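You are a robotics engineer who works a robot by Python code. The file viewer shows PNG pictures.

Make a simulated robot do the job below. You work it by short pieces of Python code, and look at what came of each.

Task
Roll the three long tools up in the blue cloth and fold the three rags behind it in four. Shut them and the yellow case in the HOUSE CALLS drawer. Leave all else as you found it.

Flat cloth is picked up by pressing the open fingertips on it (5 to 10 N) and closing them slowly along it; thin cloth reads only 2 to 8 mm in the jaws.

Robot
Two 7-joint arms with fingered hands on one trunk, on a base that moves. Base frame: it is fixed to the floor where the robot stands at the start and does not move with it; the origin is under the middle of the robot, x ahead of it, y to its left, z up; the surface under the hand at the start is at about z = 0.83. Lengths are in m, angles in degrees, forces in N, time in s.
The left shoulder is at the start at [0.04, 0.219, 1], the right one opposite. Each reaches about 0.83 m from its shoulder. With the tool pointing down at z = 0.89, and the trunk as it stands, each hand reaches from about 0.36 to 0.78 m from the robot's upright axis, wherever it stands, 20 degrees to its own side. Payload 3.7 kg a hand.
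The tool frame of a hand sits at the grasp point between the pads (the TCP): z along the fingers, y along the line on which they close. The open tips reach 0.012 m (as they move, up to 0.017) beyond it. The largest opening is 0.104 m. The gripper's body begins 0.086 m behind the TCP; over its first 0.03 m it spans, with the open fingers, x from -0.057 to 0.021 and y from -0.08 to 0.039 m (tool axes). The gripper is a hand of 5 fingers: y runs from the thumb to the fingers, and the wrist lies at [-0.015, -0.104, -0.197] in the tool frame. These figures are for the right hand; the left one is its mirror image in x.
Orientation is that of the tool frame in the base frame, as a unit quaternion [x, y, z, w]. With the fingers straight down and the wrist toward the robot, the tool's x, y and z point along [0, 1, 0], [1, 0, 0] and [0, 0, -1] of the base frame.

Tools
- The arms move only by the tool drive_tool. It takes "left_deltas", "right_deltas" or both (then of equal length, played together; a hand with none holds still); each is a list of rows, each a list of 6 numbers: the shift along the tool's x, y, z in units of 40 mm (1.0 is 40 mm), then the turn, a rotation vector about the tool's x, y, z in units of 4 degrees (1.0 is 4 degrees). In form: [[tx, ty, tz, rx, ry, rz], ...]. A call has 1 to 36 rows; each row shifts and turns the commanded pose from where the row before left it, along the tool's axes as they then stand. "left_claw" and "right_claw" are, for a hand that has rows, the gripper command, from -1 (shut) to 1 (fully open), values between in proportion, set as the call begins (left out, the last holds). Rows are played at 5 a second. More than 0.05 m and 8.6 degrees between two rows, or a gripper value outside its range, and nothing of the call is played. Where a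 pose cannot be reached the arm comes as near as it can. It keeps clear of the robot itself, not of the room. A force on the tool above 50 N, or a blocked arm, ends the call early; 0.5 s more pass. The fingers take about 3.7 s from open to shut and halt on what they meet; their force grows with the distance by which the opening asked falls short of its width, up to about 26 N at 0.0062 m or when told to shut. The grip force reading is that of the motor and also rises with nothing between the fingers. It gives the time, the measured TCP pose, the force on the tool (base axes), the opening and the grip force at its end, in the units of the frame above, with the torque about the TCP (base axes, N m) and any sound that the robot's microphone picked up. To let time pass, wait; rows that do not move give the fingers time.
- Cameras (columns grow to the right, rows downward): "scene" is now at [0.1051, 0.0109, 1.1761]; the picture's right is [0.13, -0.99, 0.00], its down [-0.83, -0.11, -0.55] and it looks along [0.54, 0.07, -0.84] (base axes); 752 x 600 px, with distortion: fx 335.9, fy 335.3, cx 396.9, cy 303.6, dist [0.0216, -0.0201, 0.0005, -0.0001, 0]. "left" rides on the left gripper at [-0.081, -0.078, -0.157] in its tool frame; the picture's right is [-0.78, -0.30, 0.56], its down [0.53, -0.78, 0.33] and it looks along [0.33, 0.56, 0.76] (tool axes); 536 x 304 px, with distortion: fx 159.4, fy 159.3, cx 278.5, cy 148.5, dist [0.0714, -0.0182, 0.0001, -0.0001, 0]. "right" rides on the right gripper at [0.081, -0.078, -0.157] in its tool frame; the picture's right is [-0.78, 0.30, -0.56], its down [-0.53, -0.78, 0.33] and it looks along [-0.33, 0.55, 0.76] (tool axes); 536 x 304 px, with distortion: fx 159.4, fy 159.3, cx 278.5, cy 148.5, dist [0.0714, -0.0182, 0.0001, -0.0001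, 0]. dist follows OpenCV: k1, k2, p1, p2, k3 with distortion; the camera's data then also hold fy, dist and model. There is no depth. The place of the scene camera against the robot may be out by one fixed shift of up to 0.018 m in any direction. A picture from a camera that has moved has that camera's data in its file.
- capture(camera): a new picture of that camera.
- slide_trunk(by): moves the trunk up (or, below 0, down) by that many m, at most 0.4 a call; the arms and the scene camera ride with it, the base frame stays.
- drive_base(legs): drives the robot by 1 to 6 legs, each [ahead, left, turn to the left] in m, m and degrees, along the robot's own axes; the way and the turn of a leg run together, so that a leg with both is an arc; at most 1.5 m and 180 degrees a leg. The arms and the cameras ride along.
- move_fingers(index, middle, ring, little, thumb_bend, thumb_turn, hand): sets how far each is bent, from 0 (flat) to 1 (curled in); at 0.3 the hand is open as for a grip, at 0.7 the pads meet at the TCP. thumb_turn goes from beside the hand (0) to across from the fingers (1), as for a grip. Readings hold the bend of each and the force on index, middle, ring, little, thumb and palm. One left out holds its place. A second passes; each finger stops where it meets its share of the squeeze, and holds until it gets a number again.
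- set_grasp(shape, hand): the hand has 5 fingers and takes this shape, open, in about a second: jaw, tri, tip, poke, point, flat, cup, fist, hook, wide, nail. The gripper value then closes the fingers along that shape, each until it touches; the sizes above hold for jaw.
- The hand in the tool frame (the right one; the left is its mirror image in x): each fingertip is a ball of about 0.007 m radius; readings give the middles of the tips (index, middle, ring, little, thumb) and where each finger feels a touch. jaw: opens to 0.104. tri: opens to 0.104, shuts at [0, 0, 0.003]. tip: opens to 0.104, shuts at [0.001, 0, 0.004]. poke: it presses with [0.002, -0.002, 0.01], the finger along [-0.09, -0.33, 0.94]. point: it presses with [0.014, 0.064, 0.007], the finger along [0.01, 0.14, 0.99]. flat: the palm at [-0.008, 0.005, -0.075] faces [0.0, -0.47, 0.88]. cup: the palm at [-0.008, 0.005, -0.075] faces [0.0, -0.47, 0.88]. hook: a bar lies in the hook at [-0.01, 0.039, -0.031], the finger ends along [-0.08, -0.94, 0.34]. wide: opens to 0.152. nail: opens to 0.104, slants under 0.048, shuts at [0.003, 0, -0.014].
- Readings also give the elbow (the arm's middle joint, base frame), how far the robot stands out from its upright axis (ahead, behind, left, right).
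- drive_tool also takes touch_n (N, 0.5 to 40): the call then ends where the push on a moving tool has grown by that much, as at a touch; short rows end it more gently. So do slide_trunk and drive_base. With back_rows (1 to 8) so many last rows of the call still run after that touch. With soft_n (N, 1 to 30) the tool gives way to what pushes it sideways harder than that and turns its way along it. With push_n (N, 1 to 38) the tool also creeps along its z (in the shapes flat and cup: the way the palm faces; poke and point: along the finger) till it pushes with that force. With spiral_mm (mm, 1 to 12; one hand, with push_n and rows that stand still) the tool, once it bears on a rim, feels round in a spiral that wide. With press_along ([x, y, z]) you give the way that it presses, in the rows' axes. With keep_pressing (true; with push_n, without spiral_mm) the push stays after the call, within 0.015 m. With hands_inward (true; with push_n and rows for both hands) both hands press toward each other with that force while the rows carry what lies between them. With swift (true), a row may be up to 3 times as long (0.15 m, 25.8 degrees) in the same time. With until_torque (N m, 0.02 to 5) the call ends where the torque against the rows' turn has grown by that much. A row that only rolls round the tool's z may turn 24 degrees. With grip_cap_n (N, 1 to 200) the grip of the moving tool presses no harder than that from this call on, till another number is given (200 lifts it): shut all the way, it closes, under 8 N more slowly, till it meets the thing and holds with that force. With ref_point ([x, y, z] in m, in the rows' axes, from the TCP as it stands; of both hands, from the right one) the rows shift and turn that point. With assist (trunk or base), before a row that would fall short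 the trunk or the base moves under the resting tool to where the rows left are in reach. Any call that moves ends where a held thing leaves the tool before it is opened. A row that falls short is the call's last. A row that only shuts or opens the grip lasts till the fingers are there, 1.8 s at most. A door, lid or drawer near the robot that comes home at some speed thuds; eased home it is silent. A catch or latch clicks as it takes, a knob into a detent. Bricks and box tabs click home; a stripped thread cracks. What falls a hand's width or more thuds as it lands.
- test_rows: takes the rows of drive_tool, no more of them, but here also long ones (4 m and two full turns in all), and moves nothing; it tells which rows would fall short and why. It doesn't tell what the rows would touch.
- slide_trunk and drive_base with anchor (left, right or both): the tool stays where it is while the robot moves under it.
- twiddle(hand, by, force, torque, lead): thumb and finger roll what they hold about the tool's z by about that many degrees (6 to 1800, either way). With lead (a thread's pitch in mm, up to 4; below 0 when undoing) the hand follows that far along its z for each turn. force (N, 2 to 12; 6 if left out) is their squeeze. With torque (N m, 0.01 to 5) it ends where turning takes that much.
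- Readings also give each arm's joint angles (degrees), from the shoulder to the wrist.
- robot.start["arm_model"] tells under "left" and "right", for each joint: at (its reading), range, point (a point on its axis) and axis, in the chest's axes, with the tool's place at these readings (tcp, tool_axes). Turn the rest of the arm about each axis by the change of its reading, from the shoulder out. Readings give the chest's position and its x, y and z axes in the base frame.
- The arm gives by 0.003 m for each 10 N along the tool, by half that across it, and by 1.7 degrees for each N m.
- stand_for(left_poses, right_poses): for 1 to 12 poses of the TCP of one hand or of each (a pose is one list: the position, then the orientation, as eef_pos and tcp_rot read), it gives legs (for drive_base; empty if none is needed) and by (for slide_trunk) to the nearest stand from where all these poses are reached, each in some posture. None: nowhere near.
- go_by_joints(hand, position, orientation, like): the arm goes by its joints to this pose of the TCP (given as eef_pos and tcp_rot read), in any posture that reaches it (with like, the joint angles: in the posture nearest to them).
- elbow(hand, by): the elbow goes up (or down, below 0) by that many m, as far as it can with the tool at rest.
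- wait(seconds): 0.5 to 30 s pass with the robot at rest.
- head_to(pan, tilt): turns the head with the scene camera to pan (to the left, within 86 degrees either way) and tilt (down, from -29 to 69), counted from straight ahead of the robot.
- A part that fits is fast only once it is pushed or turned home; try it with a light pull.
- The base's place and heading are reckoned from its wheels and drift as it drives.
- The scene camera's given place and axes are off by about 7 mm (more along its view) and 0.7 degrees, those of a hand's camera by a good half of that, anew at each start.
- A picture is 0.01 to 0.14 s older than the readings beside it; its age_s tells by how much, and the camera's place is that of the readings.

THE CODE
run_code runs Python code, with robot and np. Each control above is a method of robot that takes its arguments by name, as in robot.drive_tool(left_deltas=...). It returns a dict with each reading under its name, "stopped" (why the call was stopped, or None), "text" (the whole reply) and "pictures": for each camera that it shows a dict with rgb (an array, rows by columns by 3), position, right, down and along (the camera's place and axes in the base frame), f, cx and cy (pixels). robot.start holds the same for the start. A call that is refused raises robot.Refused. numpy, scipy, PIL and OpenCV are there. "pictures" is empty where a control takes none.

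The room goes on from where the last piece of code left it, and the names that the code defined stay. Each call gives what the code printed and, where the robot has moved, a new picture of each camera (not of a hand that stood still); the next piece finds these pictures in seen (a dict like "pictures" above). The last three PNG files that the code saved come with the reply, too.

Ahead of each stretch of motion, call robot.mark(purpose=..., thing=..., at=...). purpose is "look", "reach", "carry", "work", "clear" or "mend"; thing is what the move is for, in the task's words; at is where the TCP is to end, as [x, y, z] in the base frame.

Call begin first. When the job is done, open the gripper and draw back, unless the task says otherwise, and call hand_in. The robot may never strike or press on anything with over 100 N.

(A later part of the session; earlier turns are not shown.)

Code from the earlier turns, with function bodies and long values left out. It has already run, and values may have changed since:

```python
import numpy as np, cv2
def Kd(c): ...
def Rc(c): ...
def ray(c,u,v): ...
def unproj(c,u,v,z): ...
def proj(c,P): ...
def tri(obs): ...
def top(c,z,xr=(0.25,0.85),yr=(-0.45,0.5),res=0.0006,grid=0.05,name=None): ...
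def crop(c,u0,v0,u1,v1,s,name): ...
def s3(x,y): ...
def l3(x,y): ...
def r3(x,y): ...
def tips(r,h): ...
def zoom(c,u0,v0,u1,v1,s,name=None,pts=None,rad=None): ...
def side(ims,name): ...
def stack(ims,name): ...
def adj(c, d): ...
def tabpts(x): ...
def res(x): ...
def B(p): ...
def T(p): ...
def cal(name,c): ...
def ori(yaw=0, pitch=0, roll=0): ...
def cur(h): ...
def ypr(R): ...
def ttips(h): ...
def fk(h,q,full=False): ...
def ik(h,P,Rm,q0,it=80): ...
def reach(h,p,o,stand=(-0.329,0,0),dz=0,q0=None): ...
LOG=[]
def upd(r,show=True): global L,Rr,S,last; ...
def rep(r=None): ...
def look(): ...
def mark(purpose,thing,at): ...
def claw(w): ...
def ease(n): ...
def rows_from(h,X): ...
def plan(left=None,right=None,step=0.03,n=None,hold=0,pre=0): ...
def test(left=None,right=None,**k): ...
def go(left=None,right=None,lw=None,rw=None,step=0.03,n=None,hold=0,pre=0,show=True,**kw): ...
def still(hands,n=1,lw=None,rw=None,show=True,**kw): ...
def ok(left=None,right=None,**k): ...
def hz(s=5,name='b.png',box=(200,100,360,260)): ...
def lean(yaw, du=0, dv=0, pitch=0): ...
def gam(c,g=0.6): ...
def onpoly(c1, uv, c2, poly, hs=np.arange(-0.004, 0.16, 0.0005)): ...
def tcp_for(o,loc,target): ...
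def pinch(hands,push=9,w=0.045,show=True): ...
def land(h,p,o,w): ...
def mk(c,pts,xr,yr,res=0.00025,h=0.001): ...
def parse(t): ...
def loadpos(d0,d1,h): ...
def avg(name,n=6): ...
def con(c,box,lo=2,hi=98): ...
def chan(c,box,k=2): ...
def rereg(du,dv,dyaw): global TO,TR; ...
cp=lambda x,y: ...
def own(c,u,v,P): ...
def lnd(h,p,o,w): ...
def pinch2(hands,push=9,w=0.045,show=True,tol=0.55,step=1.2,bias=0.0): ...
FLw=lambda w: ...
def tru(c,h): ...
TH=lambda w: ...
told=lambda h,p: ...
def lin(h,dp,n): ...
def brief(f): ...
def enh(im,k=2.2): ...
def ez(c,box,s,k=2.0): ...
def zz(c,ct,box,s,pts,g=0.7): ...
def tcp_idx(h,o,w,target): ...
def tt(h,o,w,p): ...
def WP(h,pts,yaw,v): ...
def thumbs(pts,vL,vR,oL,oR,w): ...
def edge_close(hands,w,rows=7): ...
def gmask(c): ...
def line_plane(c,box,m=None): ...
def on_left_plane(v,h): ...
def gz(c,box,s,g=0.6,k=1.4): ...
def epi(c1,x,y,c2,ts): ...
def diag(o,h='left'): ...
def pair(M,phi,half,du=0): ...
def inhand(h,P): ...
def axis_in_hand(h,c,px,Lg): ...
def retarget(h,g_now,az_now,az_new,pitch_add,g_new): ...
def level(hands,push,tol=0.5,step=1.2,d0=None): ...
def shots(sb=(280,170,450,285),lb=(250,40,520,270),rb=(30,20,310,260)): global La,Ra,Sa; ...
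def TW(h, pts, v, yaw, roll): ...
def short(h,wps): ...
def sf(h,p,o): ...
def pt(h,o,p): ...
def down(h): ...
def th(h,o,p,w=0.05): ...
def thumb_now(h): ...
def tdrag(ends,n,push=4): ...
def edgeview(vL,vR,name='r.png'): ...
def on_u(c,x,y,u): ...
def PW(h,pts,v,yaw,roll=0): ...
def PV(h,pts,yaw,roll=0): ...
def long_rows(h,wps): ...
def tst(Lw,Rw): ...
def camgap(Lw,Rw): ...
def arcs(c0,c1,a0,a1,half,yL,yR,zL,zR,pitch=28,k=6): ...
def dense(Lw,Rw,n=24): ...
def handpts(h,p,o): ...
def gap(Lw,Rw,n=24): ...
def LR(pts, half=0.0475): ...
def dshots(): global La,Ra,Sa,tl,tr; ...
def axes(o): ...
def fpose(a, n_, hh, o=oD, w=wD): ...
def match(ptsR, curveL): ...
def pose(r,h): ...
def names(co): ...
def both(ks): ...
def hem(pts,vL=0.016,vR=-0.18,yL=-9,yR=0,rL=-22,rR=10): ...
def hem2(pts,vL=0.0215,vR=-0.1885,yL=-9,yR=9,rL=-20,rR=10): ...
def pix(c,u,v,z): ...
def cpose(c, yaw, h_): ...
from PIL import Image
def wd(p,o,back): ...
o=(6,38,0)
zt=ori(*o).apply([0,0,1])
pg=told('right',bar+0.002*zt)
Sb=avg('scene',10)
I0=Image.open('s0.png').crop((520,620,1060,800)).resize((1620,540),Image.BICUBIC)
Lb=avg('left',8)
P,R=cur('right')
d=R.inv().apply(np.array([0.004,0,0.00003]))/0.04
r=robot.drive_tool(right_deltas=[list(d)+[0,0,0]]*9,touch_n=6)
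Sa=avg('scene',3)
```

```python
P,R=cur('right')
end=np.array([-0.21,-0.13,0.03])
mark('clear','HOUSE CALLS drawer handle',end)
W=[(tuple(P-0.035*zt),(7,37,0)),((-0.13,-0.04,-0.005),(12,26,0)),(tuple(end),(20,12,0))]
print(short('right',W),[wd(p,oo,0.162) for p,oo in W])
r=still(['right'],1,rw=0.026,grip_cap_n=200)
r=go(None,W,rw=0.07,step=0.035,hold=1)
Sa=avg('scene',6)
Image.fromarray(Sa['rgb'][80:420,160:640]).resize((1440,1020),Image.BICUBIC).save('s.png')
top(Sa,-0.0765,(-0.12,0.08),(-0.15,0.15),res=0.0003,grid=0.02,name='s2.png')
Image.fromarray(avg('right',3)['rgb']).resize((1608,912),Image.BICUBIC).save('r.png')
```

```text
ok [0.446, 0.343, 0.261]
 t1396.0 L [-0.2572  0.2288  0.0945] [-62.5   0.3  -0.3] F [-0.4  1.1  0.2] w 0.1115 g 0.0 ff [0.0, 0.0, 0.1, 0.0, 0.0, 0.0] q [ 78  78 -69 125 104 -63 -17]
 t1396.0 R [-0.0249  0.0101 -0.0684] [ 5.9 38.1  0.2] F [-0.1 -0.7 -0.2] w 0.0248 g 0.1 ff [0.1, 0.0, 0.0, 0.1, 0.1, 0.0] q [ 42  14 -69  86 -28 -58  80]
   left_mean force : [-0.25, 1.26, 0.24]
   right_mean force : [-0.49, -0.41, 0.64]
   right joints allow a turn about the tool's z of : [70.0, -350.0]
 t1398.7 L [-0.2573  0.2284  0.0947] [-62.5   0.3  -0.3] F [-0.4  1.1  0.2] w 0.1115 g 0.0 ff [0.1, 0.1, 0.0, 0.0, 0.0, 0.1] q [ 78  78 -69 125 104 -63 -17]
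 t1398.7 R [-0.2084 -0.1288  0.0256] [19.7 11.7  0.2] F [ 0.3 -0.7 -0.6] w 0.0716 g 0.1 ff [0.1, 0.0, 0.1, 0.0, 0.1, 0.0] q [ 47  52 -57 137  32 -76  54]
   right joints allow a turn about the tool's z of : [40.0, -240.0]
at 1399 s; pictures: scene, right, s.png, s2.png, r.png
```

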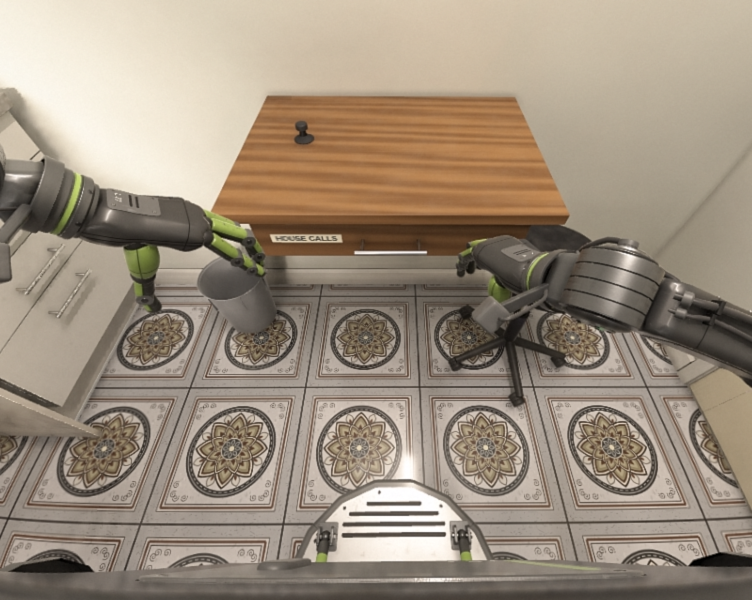

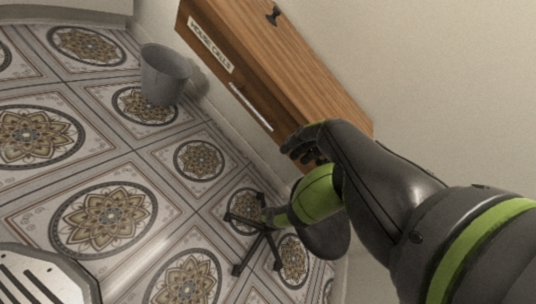

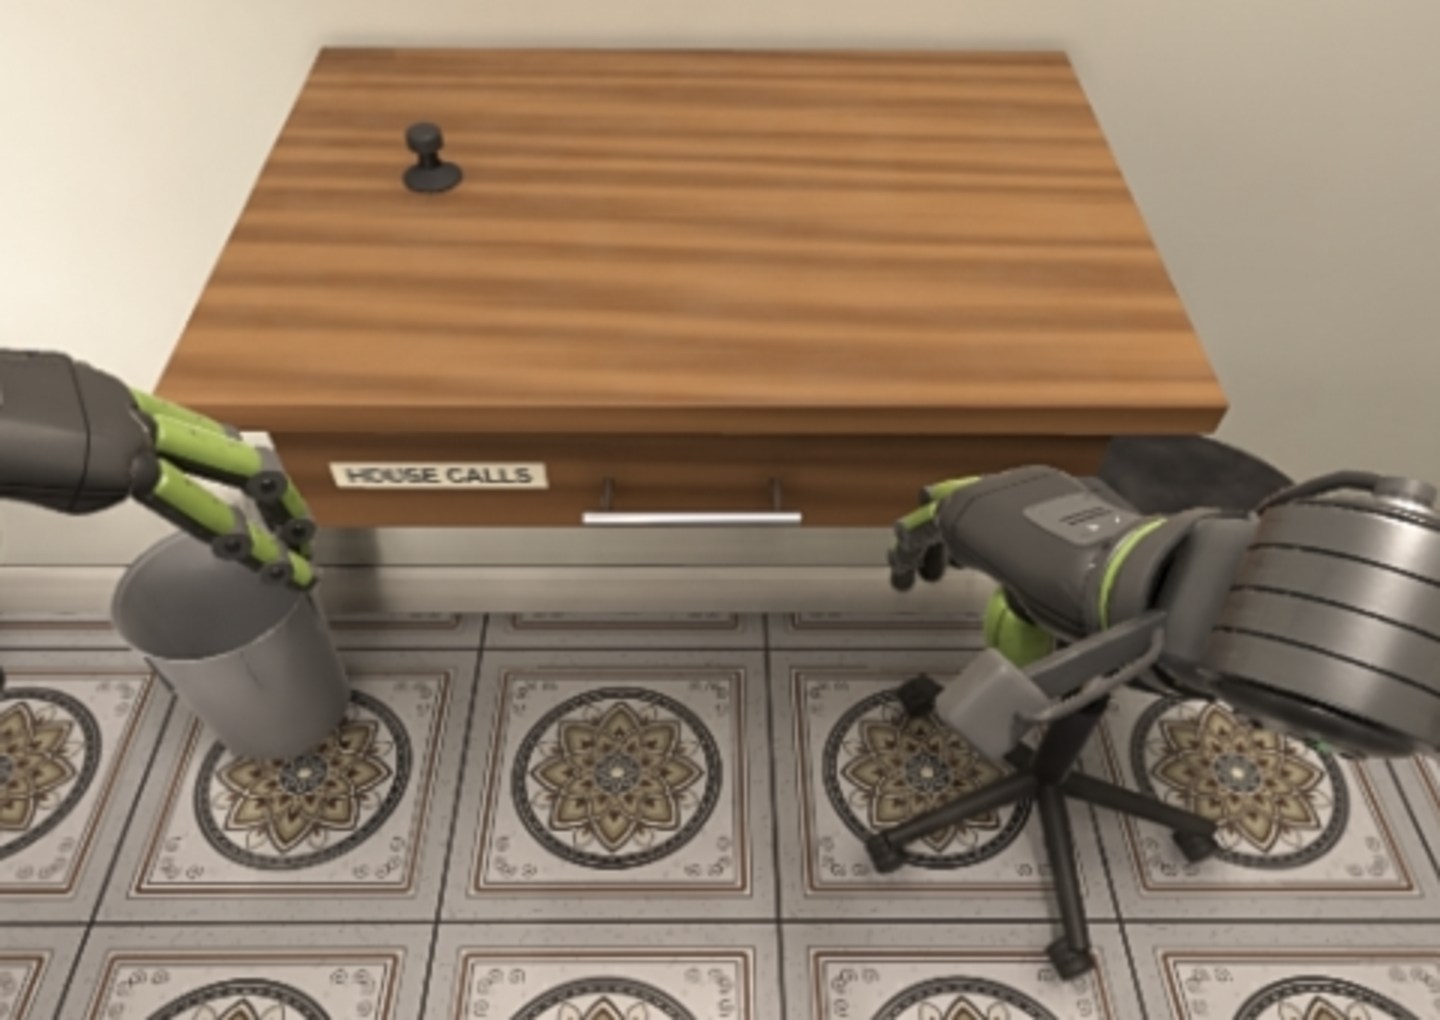

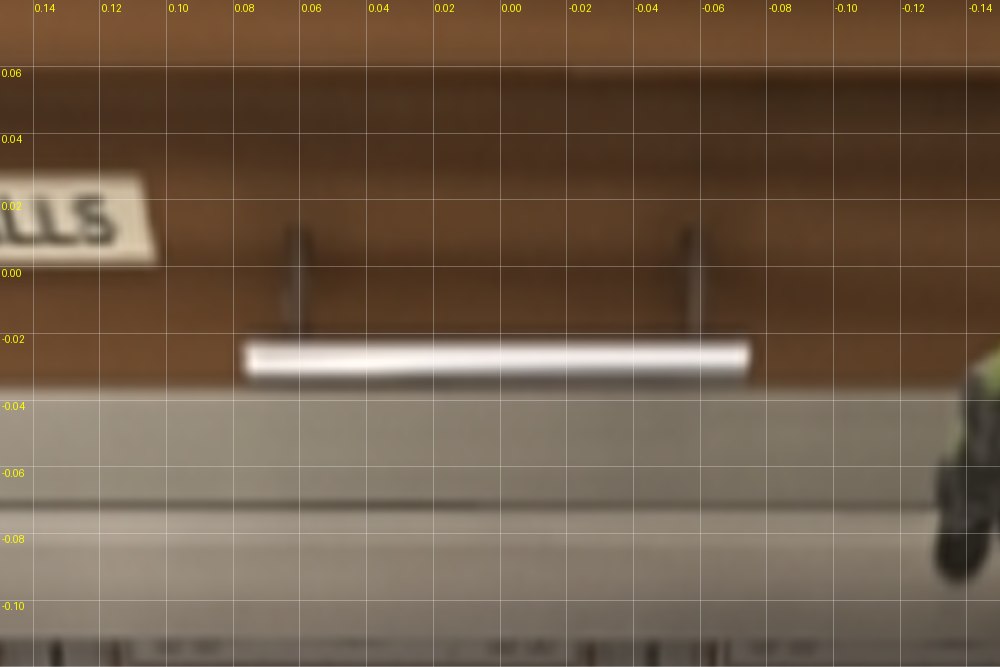

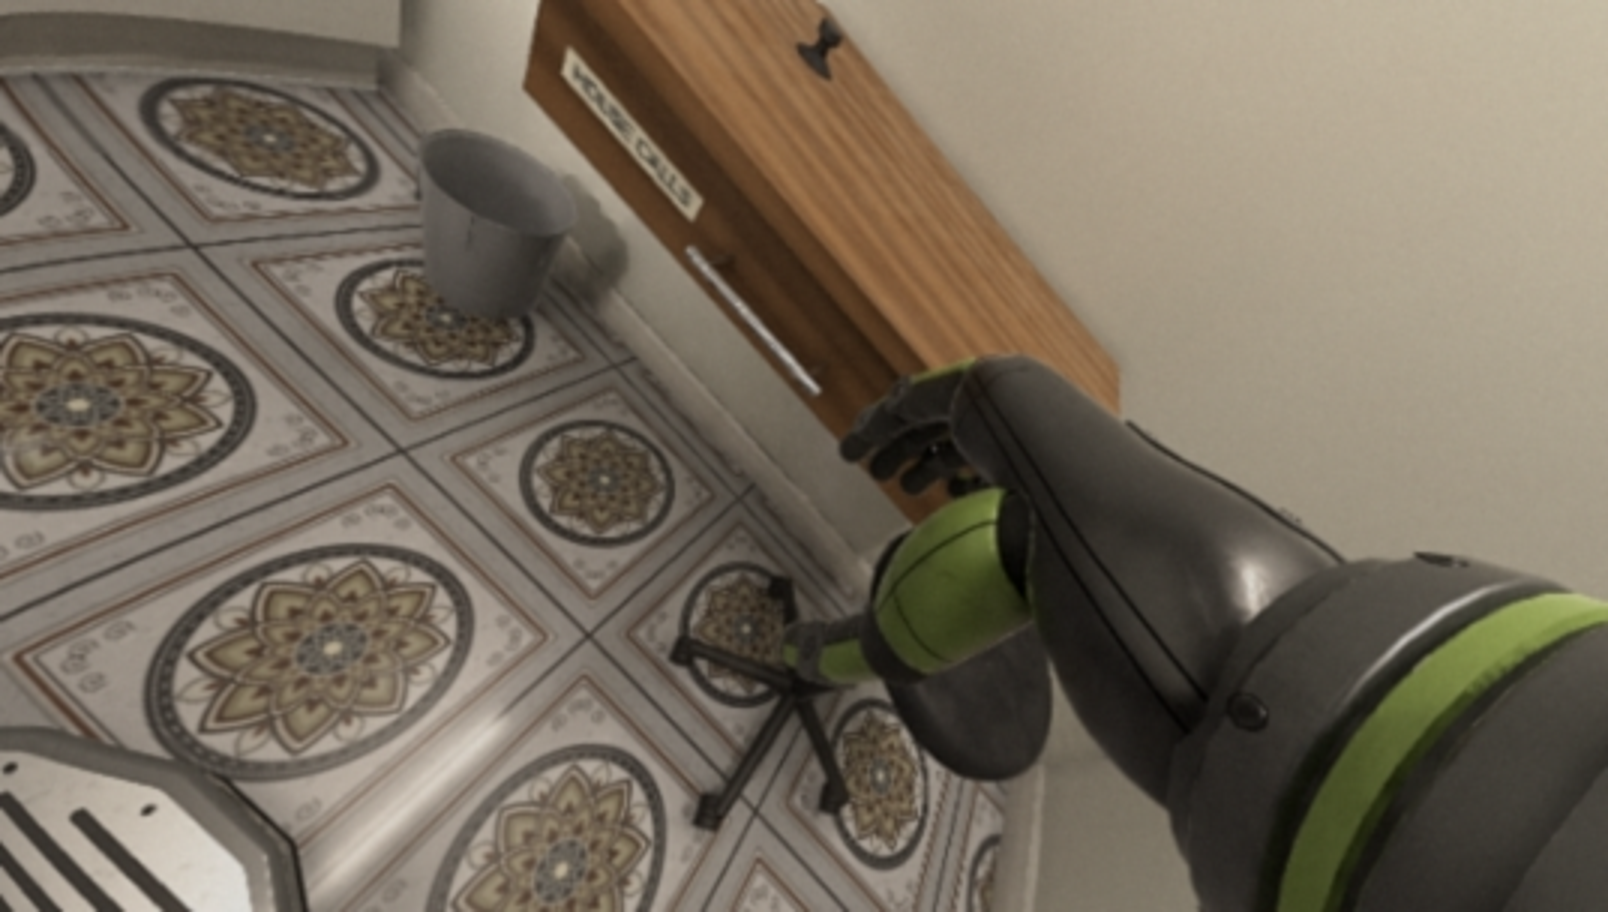

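Request:
hand_in()

```text
Handed in.
```

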